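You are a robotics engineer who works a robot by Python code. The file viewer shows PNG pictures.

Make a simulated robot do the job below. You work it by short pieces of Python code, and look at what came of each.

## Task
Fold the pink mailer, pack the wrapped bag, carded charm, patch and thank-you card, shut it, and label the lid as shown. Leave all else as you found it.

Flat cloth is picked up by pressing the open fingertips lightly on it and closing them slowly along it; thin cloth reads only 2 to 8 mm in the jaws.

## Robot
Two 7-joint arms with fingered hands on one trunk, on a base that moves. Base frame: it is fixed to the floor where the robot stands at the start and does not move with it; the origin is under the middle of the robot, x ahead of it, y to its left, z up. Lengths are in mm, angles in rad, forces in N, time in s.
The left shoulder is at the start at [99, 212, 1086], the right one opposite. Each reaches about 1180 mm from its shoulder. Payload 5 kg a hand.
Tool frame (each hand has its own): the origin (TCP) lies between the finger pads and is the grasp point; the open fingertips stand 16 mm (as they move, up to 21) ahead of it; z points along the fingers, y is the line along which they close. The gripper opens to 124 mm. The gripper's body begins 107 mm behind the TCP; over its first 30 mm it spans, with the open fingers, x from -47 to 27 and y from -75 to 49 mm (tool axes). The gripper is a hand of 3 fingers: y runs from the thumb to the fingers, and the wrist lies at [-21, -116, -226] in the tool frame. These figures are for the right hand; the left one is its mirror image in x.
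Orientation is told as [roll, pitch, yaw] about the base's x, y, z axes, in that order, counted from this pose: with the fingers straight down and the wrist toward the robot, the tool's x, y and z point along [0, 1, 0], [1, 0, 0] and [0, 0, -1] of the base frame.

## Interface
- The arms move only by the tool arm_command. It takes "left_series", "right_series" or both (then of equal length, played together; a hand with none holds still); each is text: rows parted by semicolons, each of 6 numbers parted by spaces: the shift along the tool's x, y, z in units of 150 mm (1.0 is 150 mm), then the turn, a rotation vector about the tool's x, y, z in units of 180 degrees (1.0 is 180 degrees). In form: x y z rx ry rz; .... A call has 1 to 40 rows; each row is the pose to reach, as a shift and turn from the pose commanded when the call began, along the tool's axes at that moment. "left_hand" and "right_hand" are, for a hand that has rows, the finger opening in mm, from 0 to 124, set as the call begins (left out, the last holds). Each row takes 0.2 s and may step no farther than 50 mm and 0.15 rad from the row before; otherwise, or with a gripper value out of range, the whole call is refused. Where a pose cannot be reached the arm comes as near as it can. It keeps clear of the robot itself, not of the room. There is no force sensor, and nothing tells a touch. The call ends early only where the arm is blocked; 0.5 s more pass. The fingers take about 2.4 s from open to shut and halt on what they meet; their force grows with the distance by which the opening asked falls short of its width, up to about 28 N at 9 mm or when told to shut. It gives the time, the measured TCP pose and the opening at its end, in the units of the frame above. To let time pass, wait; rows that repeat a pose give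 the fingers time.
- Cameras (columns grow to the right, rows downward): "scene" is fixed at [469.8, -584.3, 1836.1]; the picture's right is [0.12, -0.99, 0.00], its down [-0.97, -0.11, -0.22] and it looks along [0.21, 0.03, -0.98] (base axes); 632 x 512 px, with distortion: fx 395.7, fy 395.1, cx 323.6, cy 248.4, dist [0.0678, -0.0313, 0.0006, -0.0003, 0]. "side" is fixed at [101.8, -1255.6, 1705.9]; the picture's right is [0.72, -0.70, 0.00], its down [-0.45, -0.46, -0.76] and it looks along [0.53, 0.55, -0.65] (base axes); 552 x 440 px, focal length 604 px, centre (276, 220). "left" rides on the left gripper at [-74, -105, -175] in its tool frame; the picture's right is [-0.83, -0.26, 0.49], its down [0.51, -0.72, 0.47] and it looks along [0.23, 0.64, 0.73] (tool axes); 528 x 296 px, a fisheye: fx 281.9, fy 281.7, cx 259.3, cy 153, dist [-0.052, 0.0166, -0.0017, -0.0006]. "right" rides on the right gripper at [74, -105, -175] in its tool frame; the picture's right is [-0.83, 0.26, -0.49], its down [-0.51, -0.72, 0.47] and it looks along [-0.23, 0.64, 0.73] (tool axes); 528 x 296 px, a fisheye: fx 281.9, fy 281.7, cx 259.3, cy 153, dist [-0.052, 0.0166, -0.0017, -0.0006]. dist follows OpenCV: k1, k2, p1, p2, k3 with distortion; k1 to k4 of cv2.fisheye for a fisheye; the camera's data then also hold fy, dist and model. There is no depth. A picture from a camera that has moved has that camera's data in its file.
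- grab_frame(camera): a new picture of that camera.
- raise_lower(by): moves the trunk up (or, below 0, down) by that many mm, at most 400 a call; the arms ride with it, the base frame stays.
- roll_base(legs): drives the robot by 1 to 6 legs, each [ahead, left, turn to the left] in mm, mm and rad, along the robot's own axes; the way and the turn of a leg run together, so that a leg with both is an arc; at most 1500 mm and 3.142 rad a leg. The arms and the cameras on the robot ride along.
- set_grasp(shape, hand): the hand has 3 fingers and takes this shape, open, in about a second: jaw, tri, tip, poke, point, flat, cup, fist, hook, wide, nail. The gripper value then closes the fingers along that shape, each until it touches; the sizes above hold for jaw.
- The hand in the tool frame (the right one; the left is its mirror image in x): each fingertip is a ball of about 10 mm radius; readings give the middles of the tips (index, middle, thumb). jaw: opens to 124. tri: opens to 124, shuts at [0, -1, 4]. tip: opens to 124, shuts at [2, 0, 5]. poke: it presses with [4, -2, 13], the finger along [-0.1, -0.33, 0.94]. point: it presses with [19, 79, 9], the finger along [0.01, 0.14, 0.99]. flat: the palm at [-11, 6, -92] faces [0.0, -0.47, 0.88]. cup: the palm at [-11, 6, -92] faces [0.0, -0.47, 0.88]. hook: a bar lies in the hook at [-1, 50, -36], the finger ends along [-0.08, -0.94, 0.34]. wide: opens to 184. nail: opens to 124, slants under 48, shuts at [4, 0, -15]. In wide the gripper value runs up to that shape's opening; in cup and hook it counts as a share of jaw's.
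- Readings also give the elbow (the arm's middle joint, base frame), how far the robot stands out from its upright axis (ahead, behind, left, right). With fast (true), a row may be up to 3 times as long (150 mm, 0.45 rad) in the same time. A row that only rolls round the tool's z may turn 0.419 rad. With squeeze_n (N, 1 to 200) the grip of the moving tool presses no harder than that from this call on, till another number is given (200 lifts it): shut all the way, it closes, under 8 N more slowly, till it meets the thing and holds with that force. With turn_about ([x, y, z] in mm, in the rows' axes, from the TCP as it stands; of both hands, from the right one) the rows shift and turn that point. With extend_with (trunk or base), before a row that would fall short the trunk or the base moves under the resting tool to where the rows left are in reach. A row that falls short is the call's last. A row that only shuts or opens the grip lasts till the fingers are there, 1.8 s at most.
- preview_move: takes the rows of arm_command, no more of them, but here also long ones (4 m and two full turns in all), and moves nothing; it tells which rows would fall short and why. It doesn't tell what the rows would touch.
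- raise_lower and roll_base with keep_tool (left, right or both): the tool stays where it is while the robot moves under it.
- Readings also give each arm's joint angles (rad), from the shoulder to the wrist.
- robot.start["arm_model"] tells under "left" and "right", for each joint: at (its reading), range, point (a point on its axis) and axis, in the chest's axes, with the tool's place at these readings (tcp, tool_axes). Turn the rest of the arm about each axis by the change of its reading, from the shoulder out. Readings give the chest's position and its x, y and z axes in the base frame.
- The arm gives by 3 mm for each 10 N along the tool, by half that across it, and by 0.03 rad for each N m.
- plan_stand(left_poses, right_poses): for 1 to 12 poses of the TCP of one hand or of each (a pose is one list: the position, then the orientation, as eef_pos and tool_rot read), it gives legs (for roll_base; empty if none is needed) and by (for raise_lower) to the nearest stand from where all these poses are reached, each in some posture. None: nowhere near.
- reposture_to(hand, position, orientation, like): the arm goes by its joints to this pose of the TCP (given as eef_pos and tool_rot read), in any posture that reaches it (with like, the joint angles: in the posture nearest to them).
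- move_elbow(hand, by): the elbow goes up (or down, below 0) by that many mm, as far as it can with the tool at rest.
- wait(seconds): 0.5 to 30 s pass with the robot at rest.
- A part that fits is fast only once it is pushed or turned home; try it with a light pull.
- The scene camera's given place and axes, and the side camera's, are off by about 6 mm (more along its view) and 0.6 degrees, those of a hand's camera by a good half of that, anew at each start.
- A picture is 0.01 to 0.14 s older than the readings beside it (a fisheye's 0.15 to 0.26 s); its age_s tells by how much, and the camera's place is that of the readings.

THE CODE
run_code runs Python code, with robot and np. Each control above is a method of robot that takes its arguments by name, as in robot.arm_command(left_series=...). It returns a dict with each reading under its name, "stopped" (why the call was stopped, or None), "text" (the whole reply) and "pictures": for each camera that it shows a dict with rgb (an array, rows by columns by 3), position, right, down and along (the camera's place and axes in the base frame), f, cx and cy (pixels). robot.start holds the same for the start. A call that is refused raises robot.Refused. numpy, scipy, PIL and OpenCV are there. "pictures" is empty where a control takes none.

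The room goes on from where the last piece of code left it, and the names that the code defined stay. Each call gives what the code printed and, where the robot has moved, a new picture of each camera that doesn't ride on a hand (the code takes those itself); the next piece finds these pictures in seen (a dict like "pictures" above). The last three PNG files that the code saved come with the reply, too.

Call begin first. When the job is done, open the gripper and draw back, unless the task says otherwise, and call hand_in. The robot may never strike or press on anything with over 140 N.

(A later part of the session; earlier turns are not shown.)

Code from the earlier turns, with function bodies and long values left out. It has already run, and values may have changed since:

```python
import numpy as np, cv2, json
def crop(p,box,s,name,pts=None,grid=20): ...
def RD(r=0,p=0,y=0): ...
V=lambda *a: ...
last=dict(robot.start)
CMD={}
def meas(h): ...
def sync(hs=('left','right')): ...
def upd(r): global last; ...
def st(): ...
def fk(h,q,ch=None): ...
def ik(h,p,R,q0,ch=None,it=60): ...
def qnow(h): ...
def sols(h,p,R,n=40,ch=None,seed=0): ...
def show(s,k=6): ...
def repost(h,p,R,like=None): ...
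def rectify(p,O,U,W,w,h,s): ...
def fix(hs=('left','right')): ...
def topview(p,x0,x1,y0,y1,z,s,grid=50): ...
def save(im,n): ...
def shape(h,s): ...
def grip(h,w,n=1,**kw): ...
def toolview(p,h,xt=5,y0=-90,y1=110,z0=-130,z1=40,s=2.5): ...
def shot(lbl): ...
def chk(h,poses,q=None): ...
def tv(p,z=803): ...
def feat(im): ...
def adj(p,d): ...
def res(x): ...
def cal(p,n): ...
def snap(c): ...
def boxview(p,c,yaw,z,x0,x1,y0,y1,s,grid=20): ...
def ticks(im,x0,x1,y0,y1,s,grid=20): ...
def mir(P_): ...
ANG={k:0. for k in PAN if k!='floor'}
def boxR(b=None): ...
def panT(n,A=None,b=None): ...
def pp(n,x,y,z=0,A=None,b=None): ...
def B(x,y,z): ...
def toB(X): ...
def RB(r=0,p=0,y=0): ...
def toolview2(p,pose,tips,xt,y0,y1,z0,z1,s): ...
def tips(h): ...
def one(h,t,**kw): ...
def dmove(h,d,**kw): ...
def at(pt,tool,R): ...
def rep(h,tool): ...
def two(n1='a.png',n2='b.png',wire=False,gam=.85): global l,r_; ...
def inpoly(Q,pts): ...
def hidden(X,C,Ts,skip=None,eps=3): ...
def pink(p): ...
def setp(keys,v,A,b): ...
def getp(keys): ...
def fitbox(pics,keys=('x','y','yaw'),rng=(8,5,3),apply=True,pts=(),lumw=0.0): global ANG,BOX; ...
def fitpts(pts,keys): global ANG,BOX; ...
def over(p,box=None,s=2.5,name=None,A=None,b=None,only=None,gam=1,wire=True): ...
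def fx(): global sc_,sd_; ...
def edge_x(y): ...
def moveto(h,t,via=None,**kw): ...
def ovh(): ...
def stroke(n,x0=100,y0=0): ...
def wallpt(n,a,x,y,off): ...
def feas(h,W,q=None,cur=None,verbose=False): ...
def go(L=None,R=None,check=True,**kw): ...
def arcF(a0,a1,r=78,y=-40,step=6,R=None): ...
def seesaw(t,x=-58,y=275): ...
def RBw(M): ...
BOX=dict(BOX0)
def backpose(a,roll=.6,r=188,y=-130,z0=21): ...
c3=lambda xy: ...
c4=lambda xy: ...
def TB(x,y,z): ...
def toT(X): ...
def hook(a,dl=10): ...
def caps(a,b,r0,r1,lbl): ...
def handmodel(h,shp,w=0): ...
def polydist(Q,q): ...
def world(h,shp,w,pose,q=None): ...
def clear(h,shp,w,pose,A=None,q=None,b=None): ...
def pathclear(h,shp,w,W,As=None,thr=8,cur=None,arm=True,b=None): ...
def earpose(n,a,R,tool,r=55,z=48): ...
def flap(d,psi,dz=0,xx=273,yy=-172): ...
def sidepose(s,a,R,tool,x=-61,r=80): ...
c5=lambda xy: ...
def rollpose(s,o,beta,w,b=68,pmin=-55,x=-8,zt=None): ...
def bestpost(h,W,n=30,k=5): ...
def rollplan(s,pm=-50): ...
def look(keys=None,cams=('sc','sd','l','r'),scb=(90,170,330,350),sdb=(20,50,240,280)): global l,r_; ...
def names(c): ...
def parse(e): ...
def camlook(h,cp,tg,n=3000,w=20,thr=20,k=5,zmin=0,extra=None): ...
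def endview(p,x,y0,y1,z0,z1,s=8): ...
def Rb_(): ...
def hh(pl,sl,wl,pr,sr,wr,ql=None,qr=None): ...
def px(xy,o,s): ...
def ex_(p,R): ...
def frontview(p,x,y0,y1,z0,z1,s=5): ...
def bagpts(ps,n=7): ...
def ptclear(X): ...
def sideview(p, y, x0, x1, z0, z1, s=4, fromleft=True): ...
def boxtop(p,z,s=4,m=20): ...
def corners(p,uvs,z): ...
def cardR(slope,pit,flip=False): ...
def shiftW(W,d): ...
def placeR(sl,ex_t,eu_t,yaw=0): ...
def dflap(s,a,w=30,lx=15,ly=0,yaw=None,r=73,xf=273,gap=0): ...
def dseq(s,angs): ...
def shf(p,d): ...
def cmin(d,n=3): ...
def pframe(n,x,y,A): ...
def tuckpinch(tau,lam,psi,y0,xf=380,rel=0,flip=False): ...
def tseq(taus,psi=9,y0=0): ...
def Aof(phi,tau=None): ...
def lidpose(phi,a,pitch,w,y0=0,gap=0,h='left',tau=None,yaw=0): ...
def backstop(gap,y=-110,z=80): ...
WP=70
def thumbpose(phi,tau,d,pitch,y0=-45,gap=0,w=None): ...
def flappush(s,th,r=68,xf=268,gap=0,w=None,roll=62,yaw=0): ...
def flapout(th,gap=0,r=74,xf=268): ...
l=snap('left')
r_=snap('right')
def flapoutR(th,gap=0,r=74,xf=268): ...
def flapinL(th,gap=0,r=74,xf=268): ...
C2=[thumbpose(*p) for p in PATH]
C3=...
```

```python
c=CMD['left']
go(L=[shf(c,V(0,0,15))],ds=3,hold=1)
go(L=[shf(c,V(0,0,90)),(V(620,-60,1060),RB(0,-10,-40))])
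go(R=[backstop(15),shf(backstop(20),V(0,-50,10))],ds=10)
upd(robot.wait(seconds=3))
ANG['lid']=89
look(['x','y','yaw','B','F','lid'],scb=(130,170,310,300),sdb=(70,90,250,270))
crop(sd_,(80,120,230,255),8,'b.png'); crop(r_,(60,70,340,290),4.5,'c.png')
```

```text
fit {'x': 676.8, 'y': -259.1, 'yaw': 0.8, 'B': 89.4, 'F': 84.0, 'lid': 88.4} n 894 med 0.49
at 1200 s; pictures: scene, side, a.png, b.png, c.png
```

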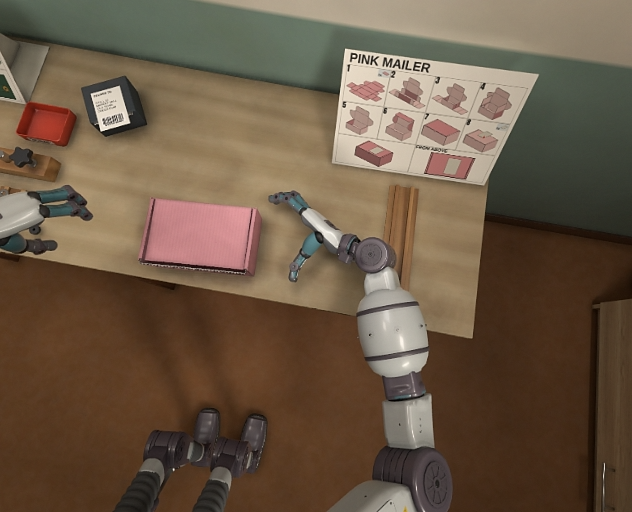

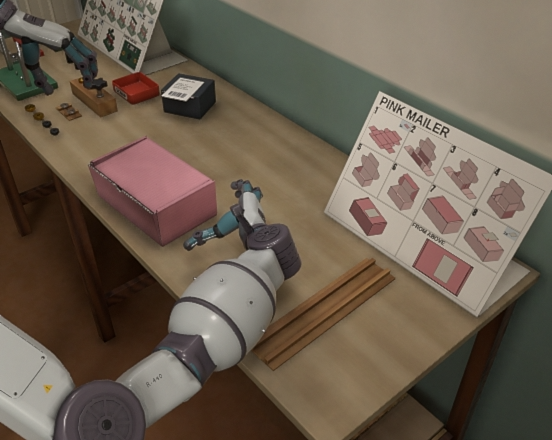

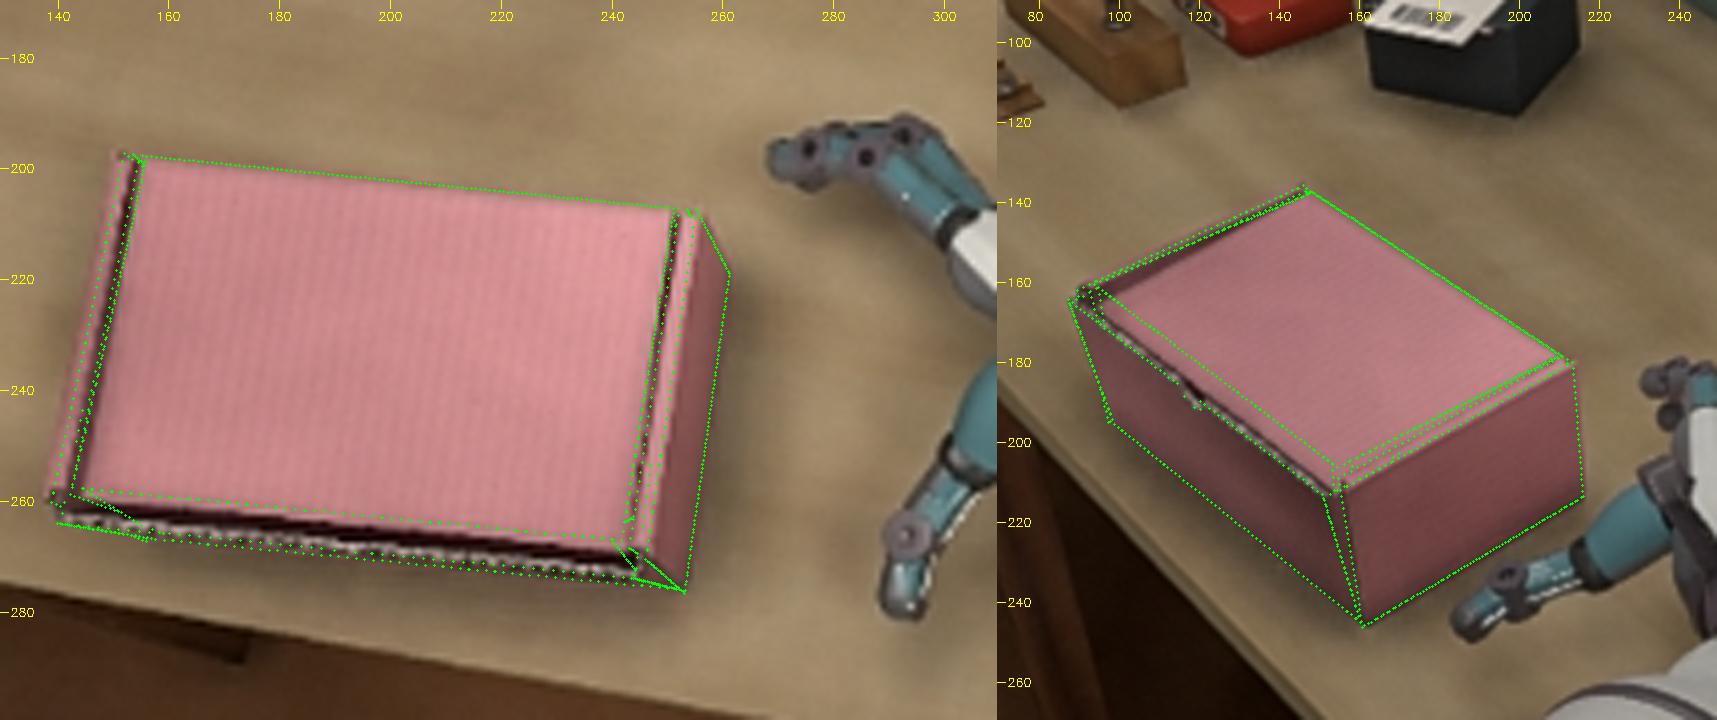

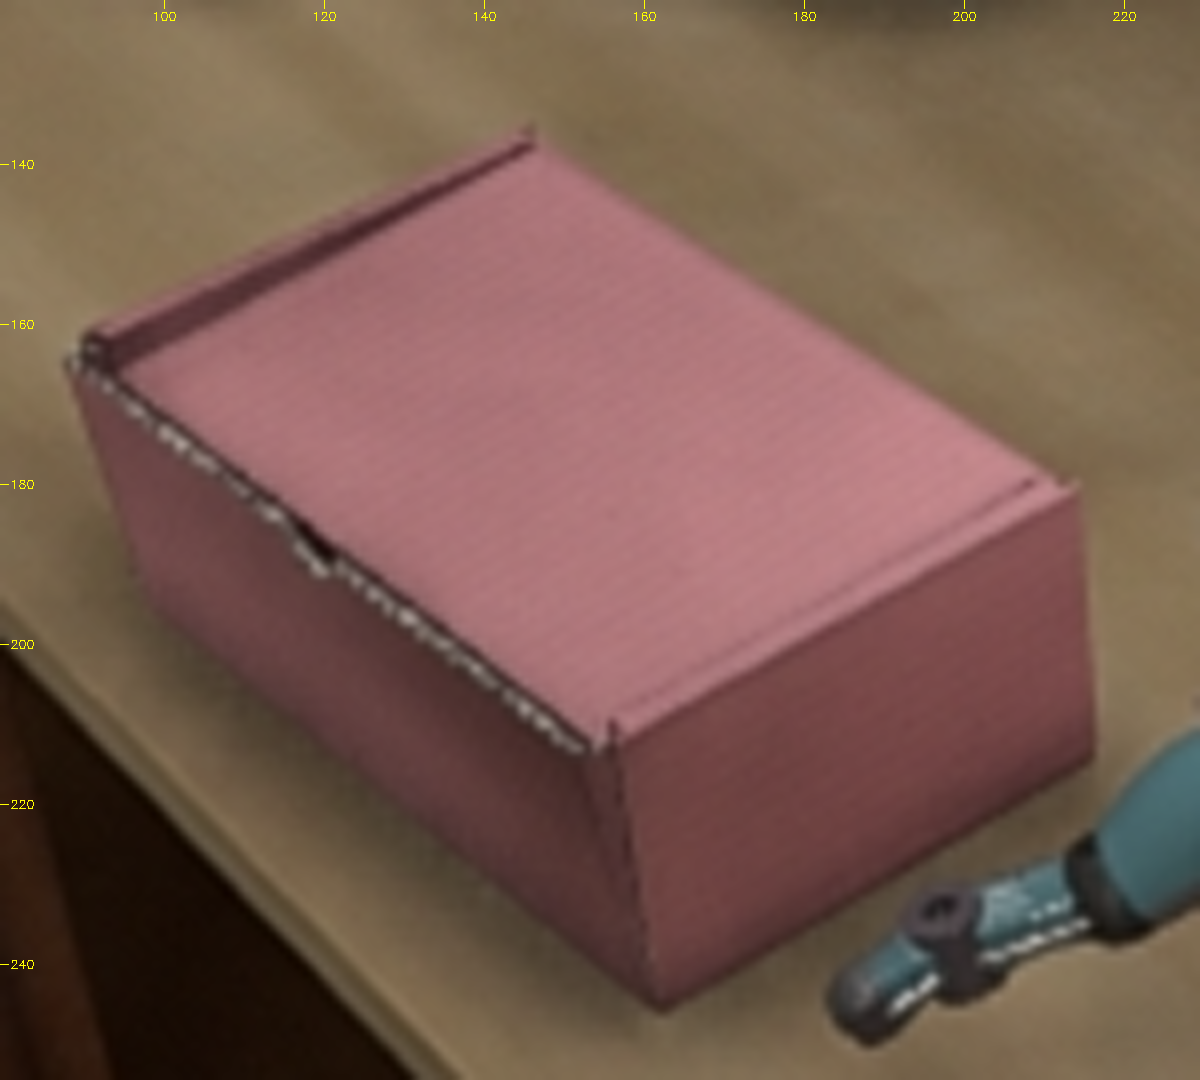

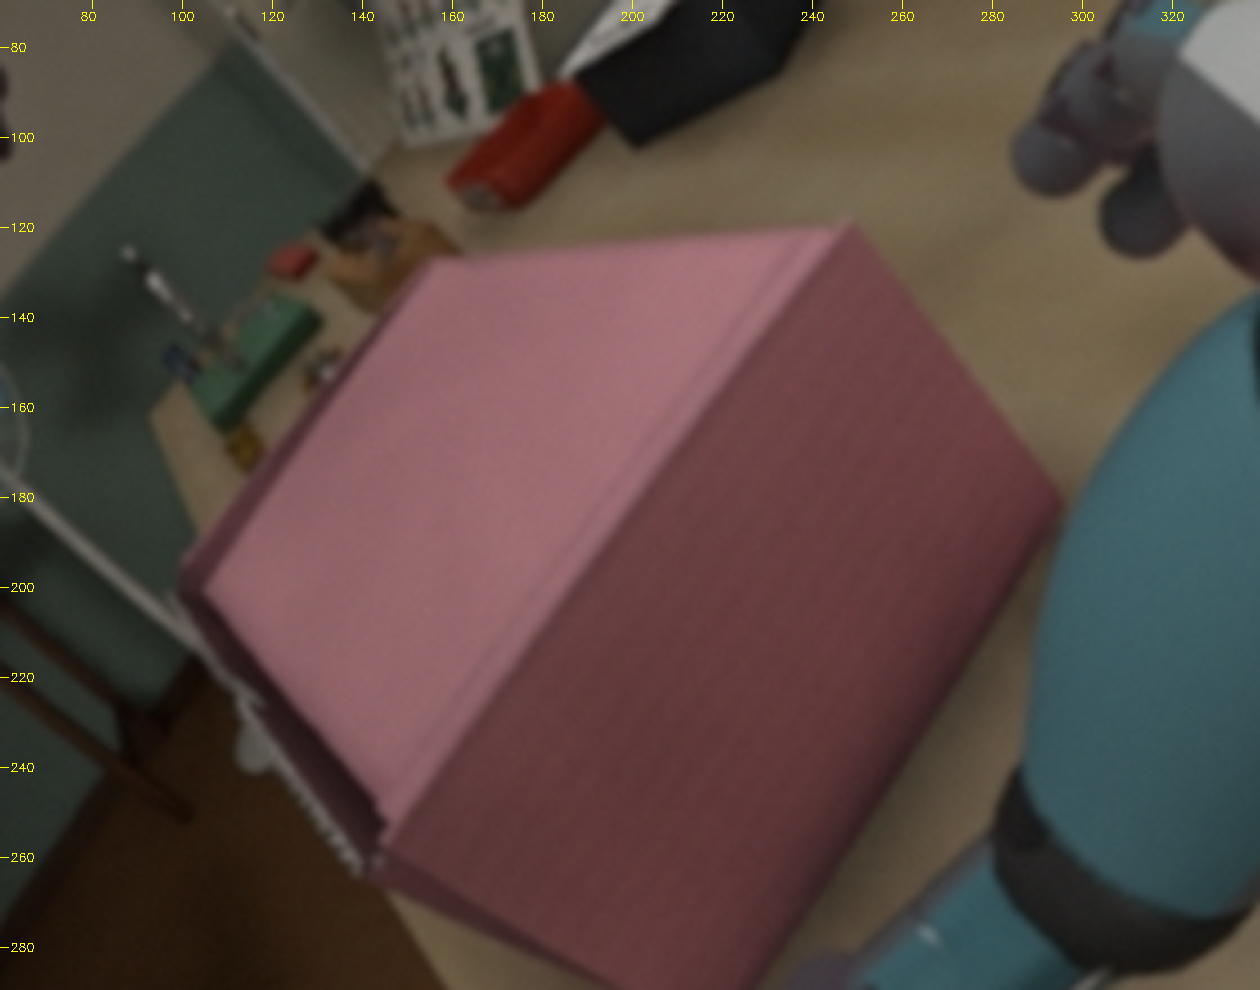

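```python
BOX['c'][:2]=(677.5,-259.3);BOX['yaw']=0.9;ANG.update(B=89.6,F=85,lid=92.8,tuck=88)
go(R=[backstop(12)],ds=12); upd(robot.wait(seconds=0.5)); fix(['right']); go(R=[backstop(0.5)],ds=4,hold=1)
print(np.round([toB(t) for t in tips('right')],1))
def frontpush(x,y=-75,z=80):
    R=RB(0,-32,0); return (B(x,y,z)-R@V(0,-46,3.5),R)
Wf=[shf(frontpush(-115),V(0,40,70)),frontpush(-112),frontpush(-104)]
print(feas('left',Wf+[frontpush(-86)],verbose=True)); pathclear('left','jaw',70,Wf,thr=12); print(hh(frontpush(-86),'jaw',70,CMD['right'],'jaw',124))
go(L=Wf[:2],ds=25); upd(robot.wait(seconds=0.5)); fix(['left']); go(L=Wf[2:],ds=5)
for x in (-94,-90,-87.5):
    go(L=[frontpush(x)],ds=2.5,hold=2); print(x,np.round(toB(tips('left')[2]),1),np.round(meas('left')[0]-CMD['left'][0],1),np.round(toB(tips('right')[0]),1))
ANG['F']=89
look(['x','y','yaw','F'],scb=(130,170,310,300),sdb=(70,90,250,270))
```

```text
[[  90.  -110.4   77.8]
 [  94.  -118.5   55.2]
 [-100.3 -184.8   71.2]]
left ok margin 0.07 lowest elbow 1149 [1.71, 0.35, -1.94, 2.13, -0.01, -1.78, 1.92]
True
left clear: thumbtip/F 7@2
(np.float64(60.98397938561989), 'thumbtip', 'thumbtip')
-94 [-95.1 -74.8  81.5] [-1.6  0.1  2.2] [  89.8 -110.4   78.2]
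-90 [-91.2 -75.6  81.7] [-1.6 -0.7  2.3] [  91.3 -110.7   79.4]
-87.5 [-88.9 -75.3  80.6] [-1.8 -0.4  1.2] [  90.1 -110.    79. ]
fit {'x': 679.4, 'y': -258.9, 'yaw': 1.3, 'F': 89.0} n 683 med 0.48
at 1212 s; pictures: scene, side, a.png, b.png, c.png
```

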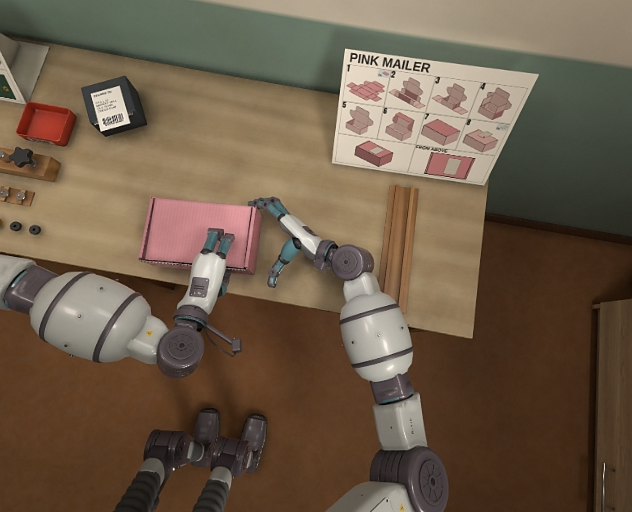

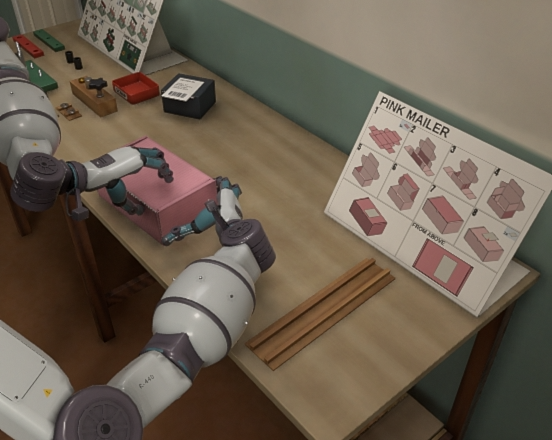

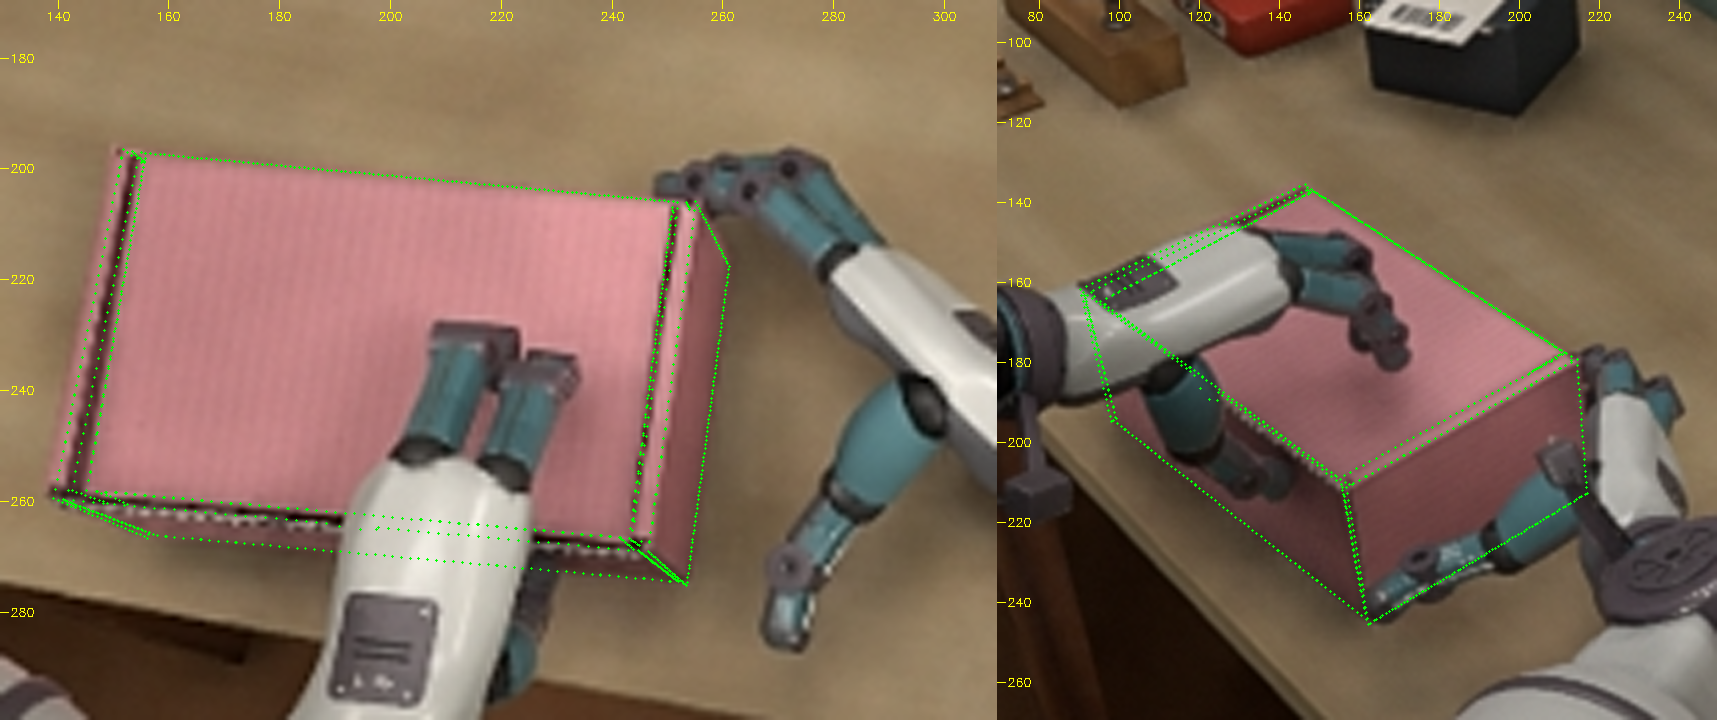

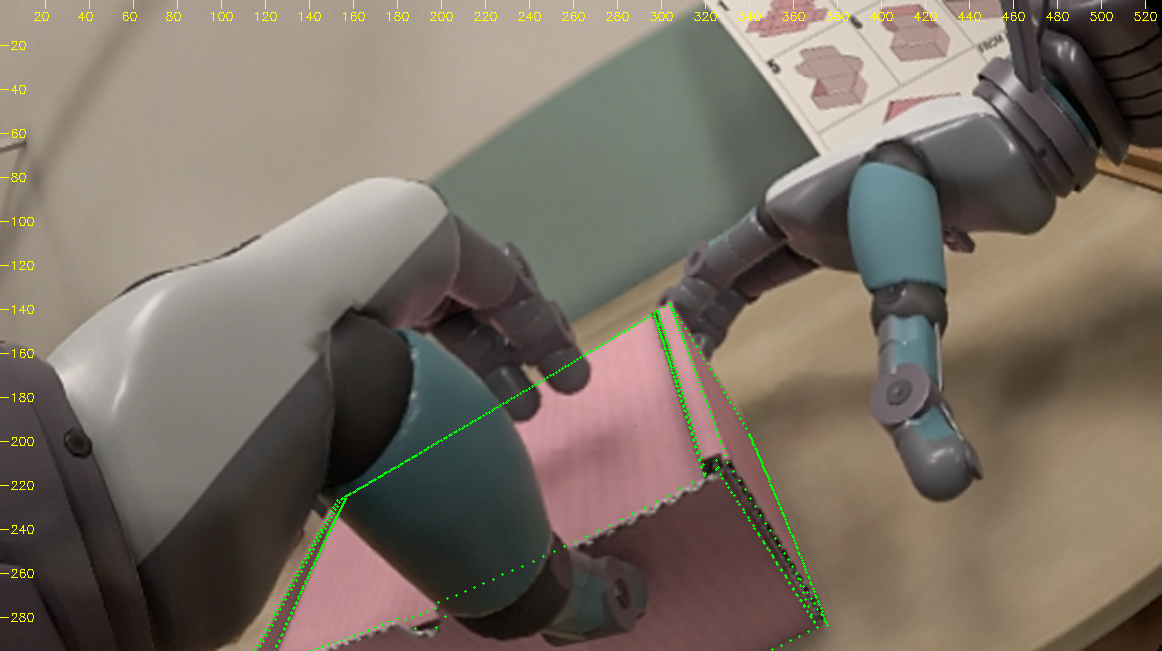

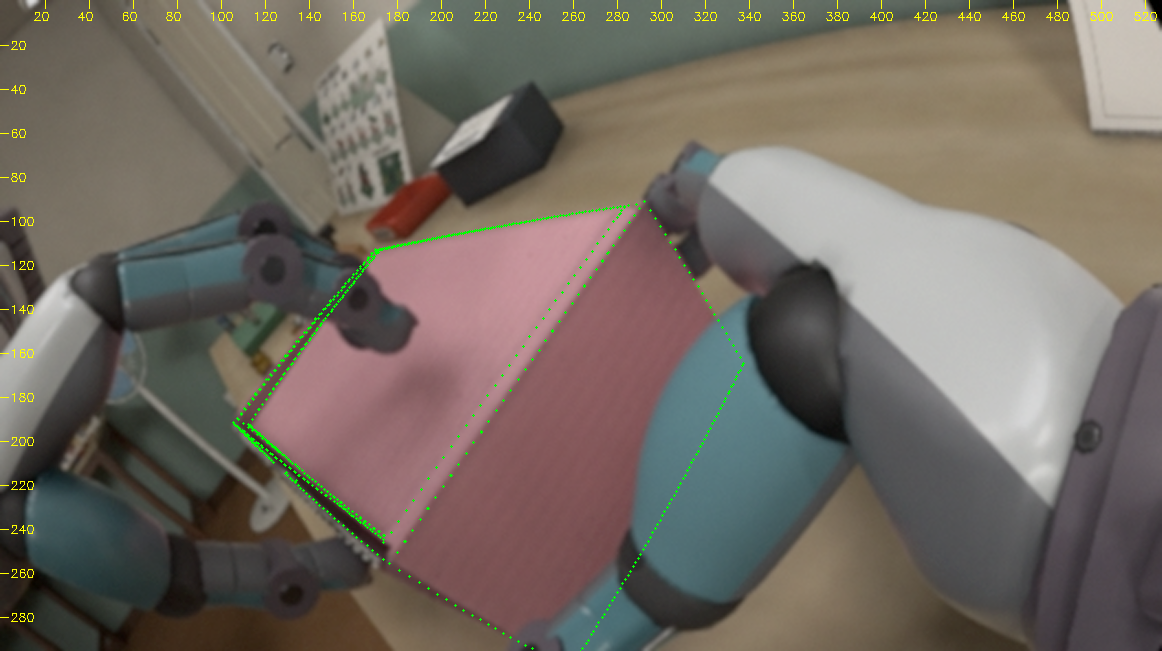

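```python
BOX['c'][:2]=(677.5,-259.3);BOX['yaw']=0.9
go(L=[frontpush(-84.5)],ds=2.5,hold=2); print(np.round(toB(tips('left')[2]),1),np.round(meas('left')[0]-CMD['left'][0],1),np.round(toB(tips('right')[0]),1))
go(L=[frontpush(-104)],ds=4)
go(L=[Wf[0],(V(660,-40,1060),RB(0,-15,-25))])
go(R=[backstop(15),shf(backstop(20),V(0,-50,10))],ds=10)
upd(robot.wait(seconds=2))
BOX['c'][0]=679;ANG['F']=88
look(['x','y','yaw','F','B'],scb=(130,170,310,300),sdb=(70,90,250,270))
crop(sd_,(80,120,230,255),8,'b.png')
```

```text
[-85.8 -76.2  81.1] [-1.7 -1.3  1.8] [  90.9 -110.4   78.2]
fit {'x': 678.6, 'y': -256.2, 'yaw': 1.0, 'F': 88.3, 'B': 89.6} n 1067 med 0.45
at 1221 s; pictures: scene, side, a.png, c.png, b.png
```

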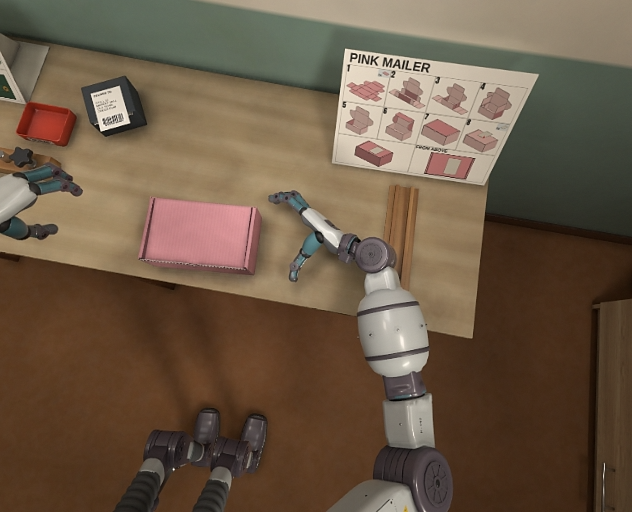

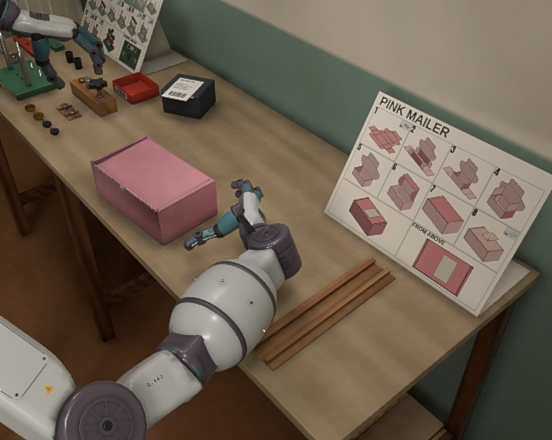

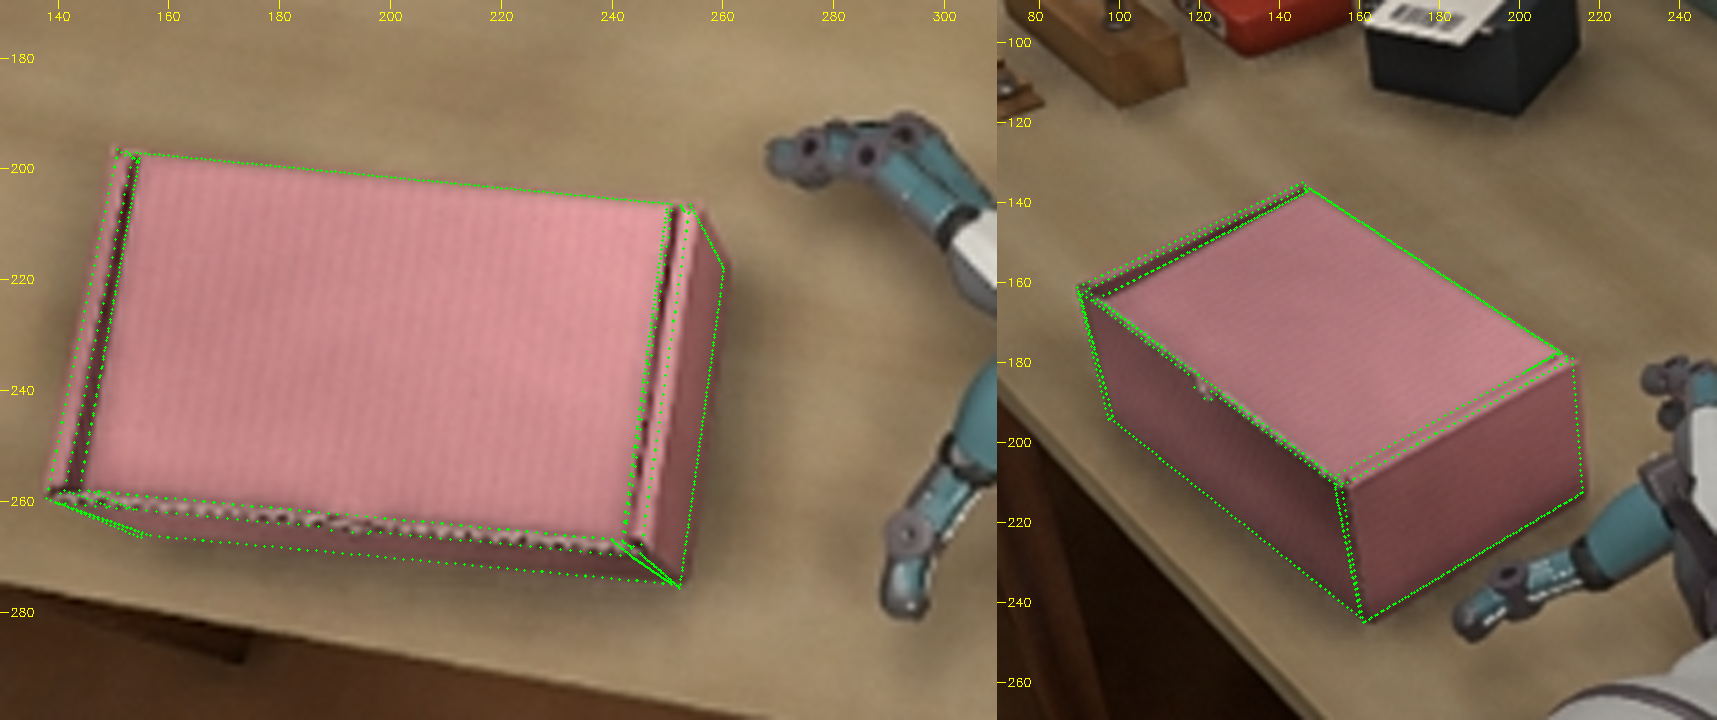

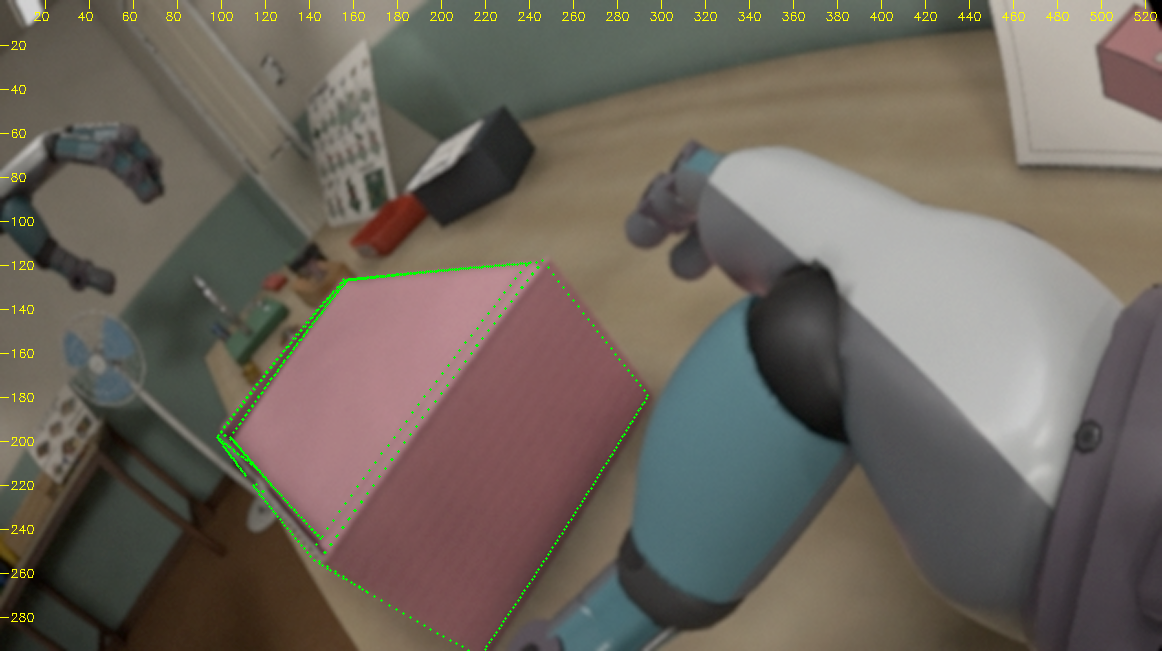

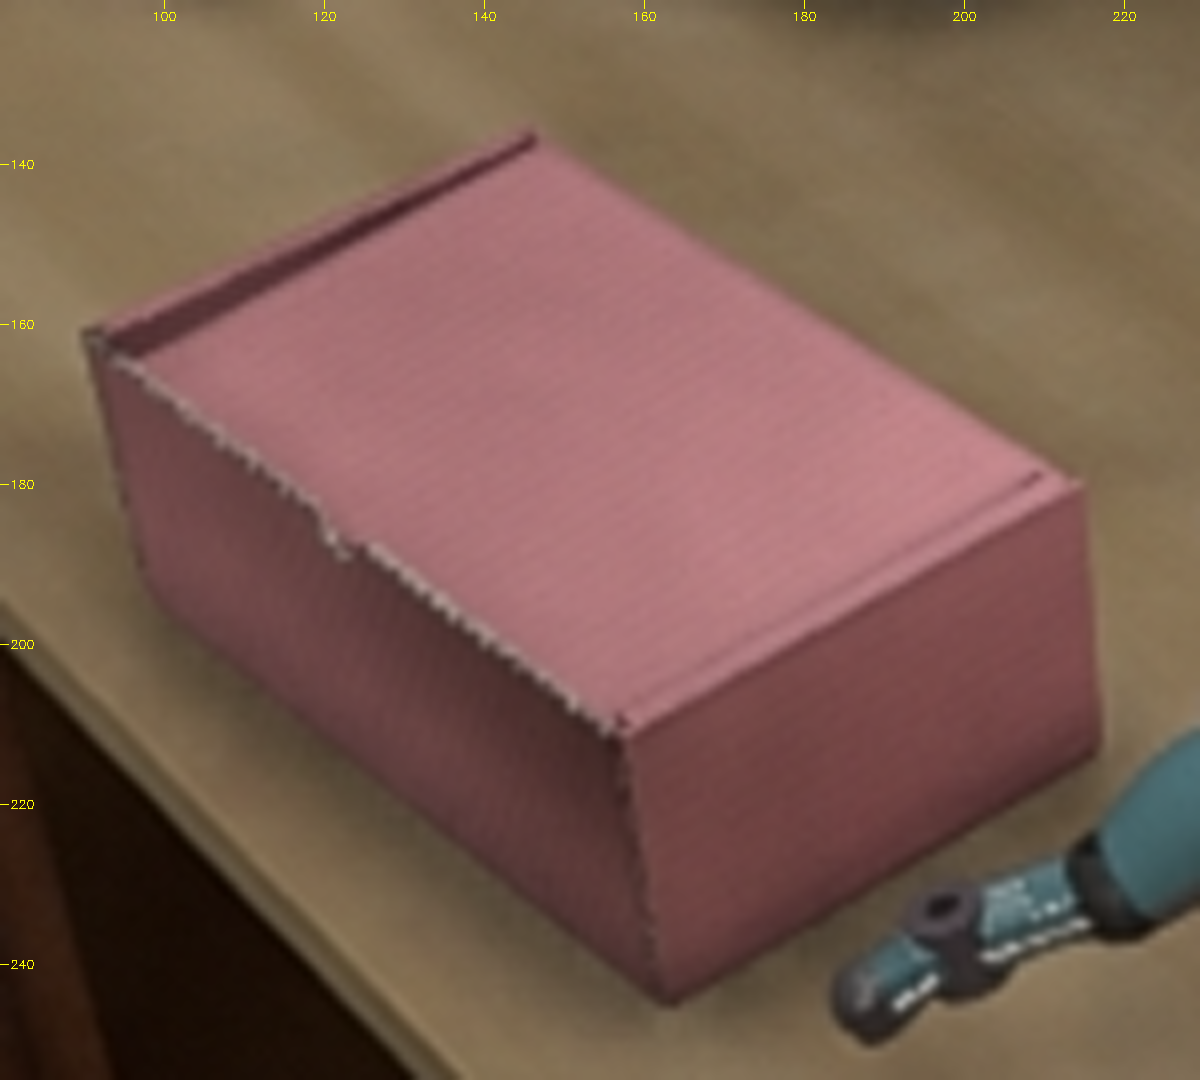

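```python
go(R=[(V(690,-500,960),RB(55,0,15))]); shape('right','jaw'); sync(['right'])
print('right',camlook('right',V(800,-800,1000),V(965,-850,860)))
print('left',camlook('left',V(800,-20,1040),V(975,45,875)))
```

```text
[ 206. -657.   39.] [  7. -10. -28.] [ 1.2  0.9 -0.7  1.   0.8 -0.7  0.6]
[ 241. -658.   66.] [ 11. -22. -27.] [ 1.1  0.9 -0.6  1.   0.7 -0.5  0.6]
[ 197. -665.   40.] [  1.  -8. -25.] [ 1.2  0.9 -0.8  1.   0.8 -0.8  0.5]
[ 295. -621.  110.] [ -8. -30.   8.] [ 1.2  0.8 -0.5  0.9  1.4 -0.4 -0.6]
[ 236. -669.   72.] [-11. -14.  -6.] [ 1.3  0.9 -0.7  1.   0.8 -0.7  0.1]
right [(array([ 896. , -909.2,  838.8]), array([[ 0.4,  0.9,  0.2],
       [ 0.9, -0.5,  0. ],
       [ 0.1,  0.2, -1. ]])), (array([ 930.9, -909.6,  865.9]), array([[ 0.4,  0.8,  0.4],
       [ 0.9, -0.4,  0. ],
       [ 0.2,  0.4, -0.9]])), (array([ 887.4, -918.1,  840.2]), array([[ 0.4,  0.9,  0.1],
       [ 0.9, -0.4, -0. ],
       [ 0. ,  0.1, -1. ]])), (array([ 984. , -872.1,  910.1]), array([[-0.1,  0.9,  0.5],
       [ 1. ,  0.1, -0.1],
       [-0.1,  0.5, -0.9]])), (array([ 926.7, -920.8,  871.6]), array([[ 0.2,  1. ,  0.2],
       [ 1. , -0.1, -0.2],
       [-0.2,  0.2, -1. ]]))]
[293. 338. 149.] [ 20. -21.  -8.] [ 1.9  0.8 -1.9  1.5  0.4 -0.8  1.2]
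[284. 340. 136.] [ 12. -22.  -1.] [ 1.9  0.8 -1.9  1.5  0.4 -0.8  1.3]
[321. 294. 167.] [ 32. -17. -32.] [ 2.   0.8 -1.9  1.4  0.4 -0.6  0.9]
[298. 335. 157.] [ 17. -27.  -6.] [ 1.9  0.8 -1.9  1.5  0.2 -0.8  1.3]
[319. 308. 176.] [ 32. -21. -27.] [ 2.   0.8 -1.9  1.4  0.3 -0.6  1. ]
left [(array([965.2,  87.2, 948.8]), array([[ 0. ,  0.9,  0.4],
       [ 0.9, -0.1,  0.3],
       [ 0.3,  0.4, -0.9]])), (array([956.6,  88.5, 935.8]), array([[-0.1,  0.9,  0.4],
       [ 1. , -0. ,  0.2],
       [ 0.2,  0.4, -0.9]])), (array([994.2,  43.2, 966.5]), array([[ 0.3,  0.8,  0.5],
       [ 0.8, -0.5,  0.3],
       [ 0.5,  0.3, -0.8]])), (array([971.1,  84.4, 956.7]), array([[-0. ,  0.9,  0.5],
       [ 1. , -0.1,  0.2],
       [ 0.3,  0.4, -0.9]])), (array([992.1,  57.8, 975.3]), array([[ 0.2,  0.8,  0.5],
       [ 0.8, -0.4,  0.3],
       [ 0.5,  0.4, -0.8]]))]
at 1223 s; pictures: scene, side
```

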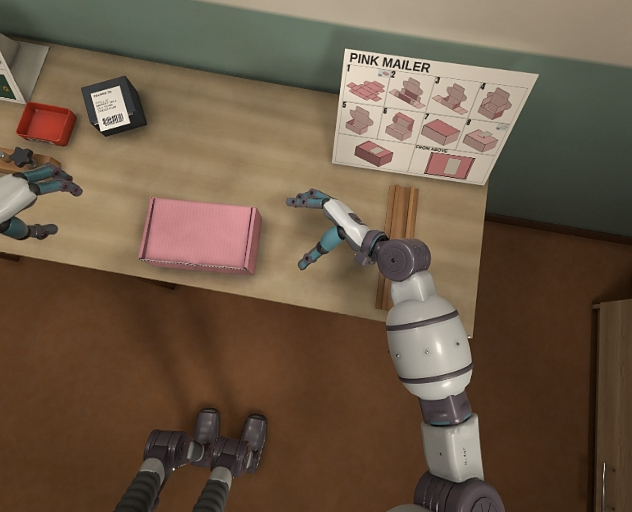

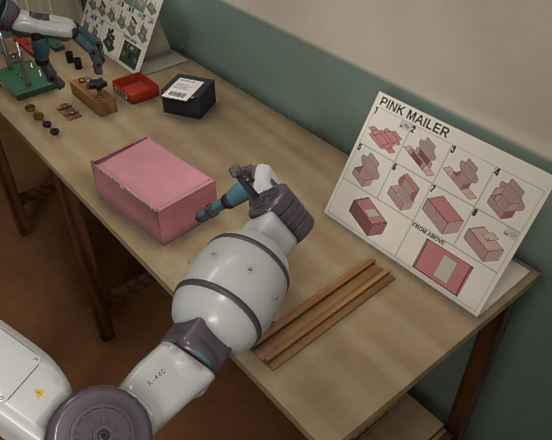

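```python
Pr=(V(830,-840,940),RD(0,-25,-5)); Pl=(V(880,-60,960),RD(0,-30,-20))
Wr=[(V(720,-620,1000),RD(25,-15,10)),Pr]
print(feas('right',Wr,verbose=True),feas('left',[(V(760,-40,1040),RD(0,-20,-20)),Pl],verbose=True))
go(R=Wr,rh=30); go(L=[(V(760,-40,1040),RD(0,-20,-20)),Pl],lh=40); upd(robot.wait(seconds=0.7)); fx()
l=snap('left'); r_=snap('right'); st()
crop(r_,(0,0,528,296),2.4,'a.png'); crop(l,(0,0,528,296),2.4,'b.png')
```

```text
right ok margin 0.67 lowest elbow 1070 [0.84, 1.11, -0.45, 1.54, 0.76, -0.56, 0.46]
left ok margin 0.30 lowest elbow 1224 [1.78, 0.93, -1.72, 1.74, 0.17, -0.49, 1.41]
True True
left [876.  -60.2 960.8] [  0.1 -30.1 -19.8] w 40.7 jaw err [-4.  -0.2  0.8] 0.3
right [ 830.3 -837.   940.2] [  0.1 -24.9  -5. ] w 30.4 jaw err [0.3 3.  0.2] 0.1
t 1229.9 stopped None
at 1230 s; pictures: scene, side, a.png, b.png
```

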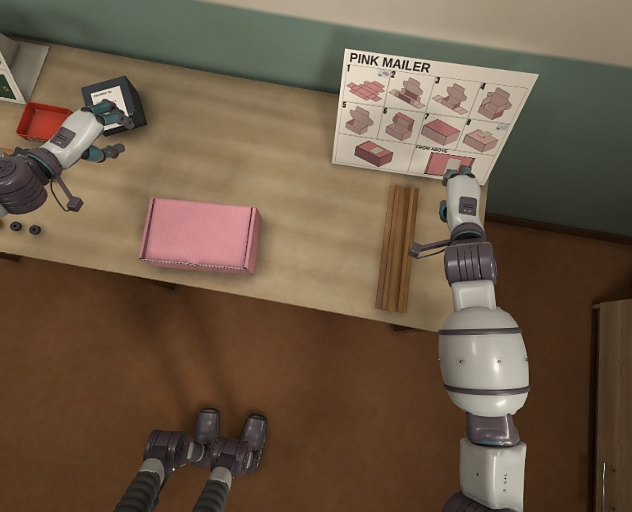

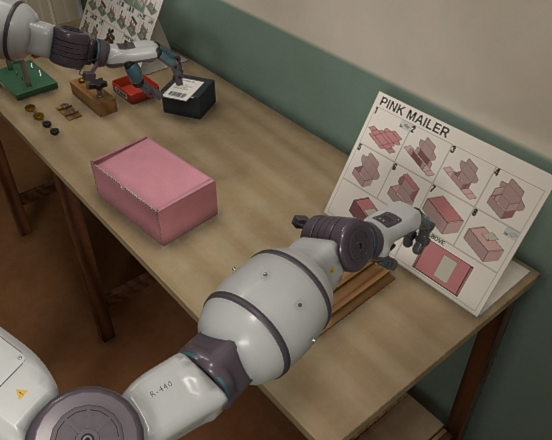

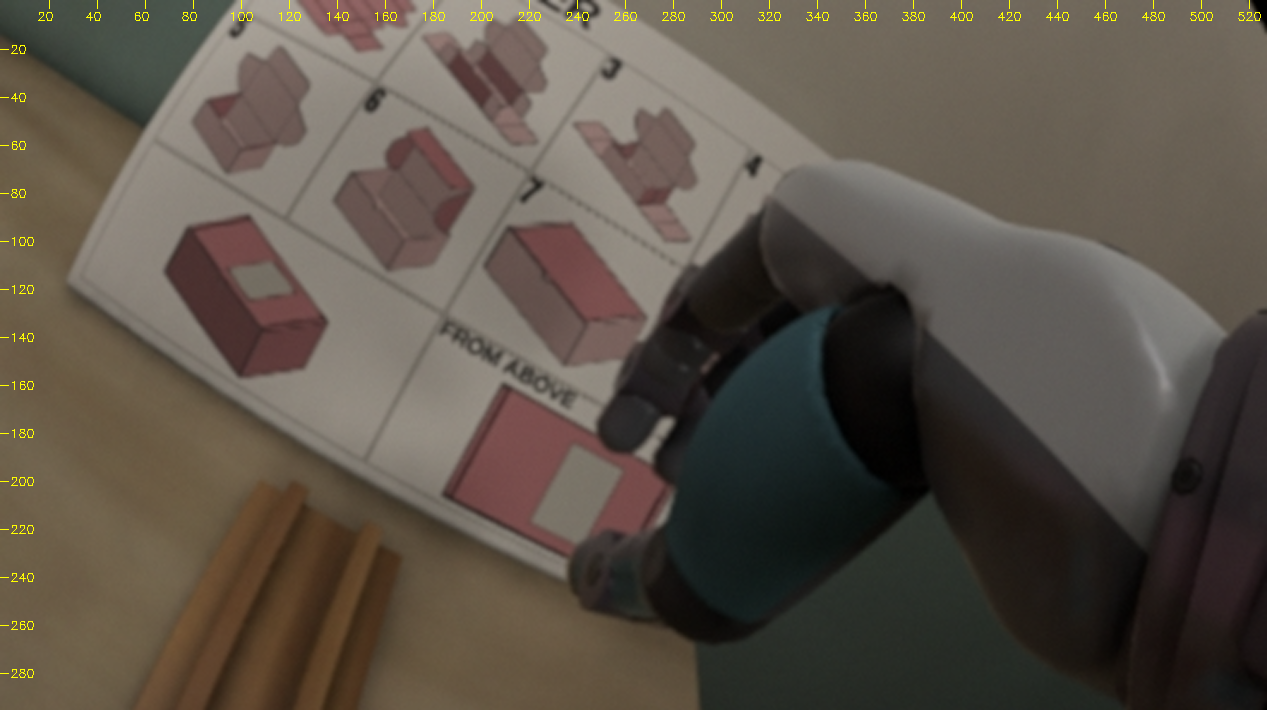

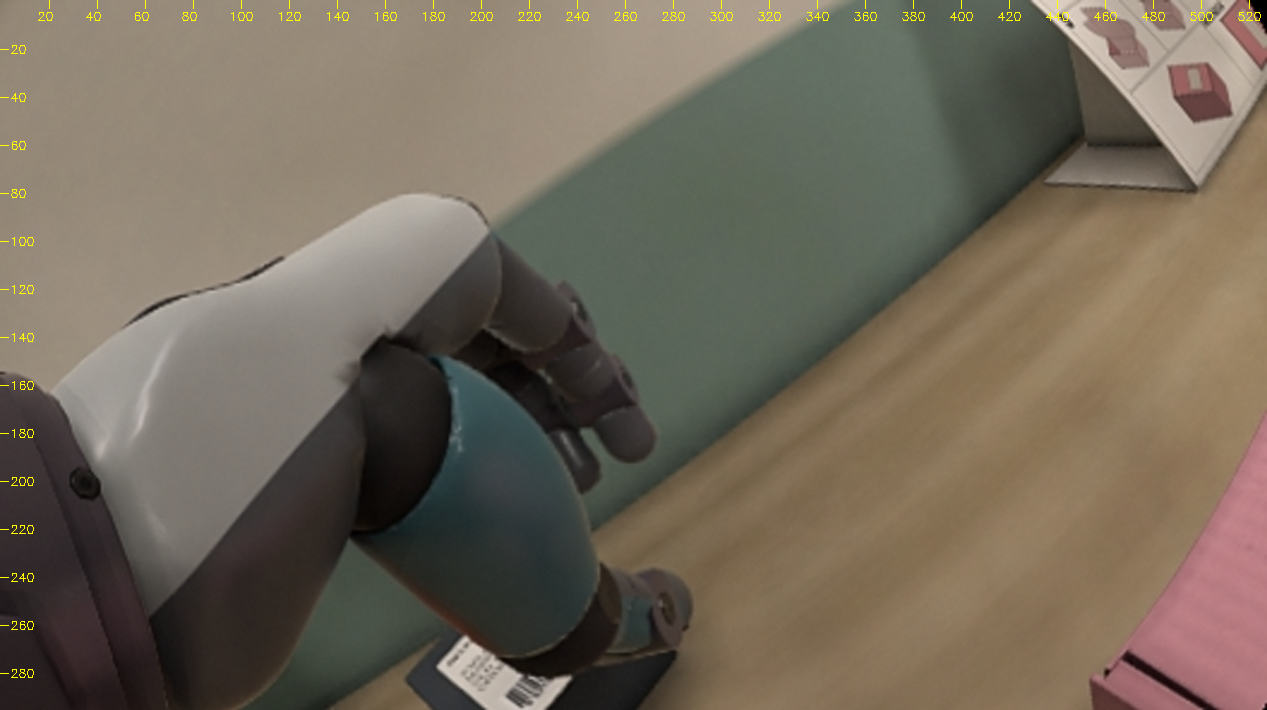

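```python
go(R=[(V(840,-945,915),RD(0,-28,-12))],L=[(V(920,140,960),RD(0,-22,15))]); upd(robot.wait(seconds=0.7)); fx()
l=snap('left'); r_=snap('right'); st()
crop(r_,(0,0,528,296),2.4,'a.png'); crop(l,(0,0,528,296),2.4,'b.png')
O=V(943,-552,800); U=V(926,-973,800)-O; U/=np.linalg.norm(U); Wv=V(1094,-561.8,1060)-O; Wv-=U*(Wv@U); Wv/=np.linalg.norm(Wv)
im=rectify(r_,O+U*200+Wv*130,U,-Wv,230,135,5.5); save(im,'c.png')
```

```text
left [917.1 139.7 960.2] [ -0.1 -22.   15.1] w 40.7 jaw err [-2.9 -0.3  0.2] 0.1
right [ 840.7 -944.3  913.7] [  0.3 -27.8 -12.1] w 30.4 jaw err [ 0.7  0.7 -1.3] 0.4
t 1232.4 stopped None
at 1232 s; pictures: scene, side, a.png, b.png, c.png
```

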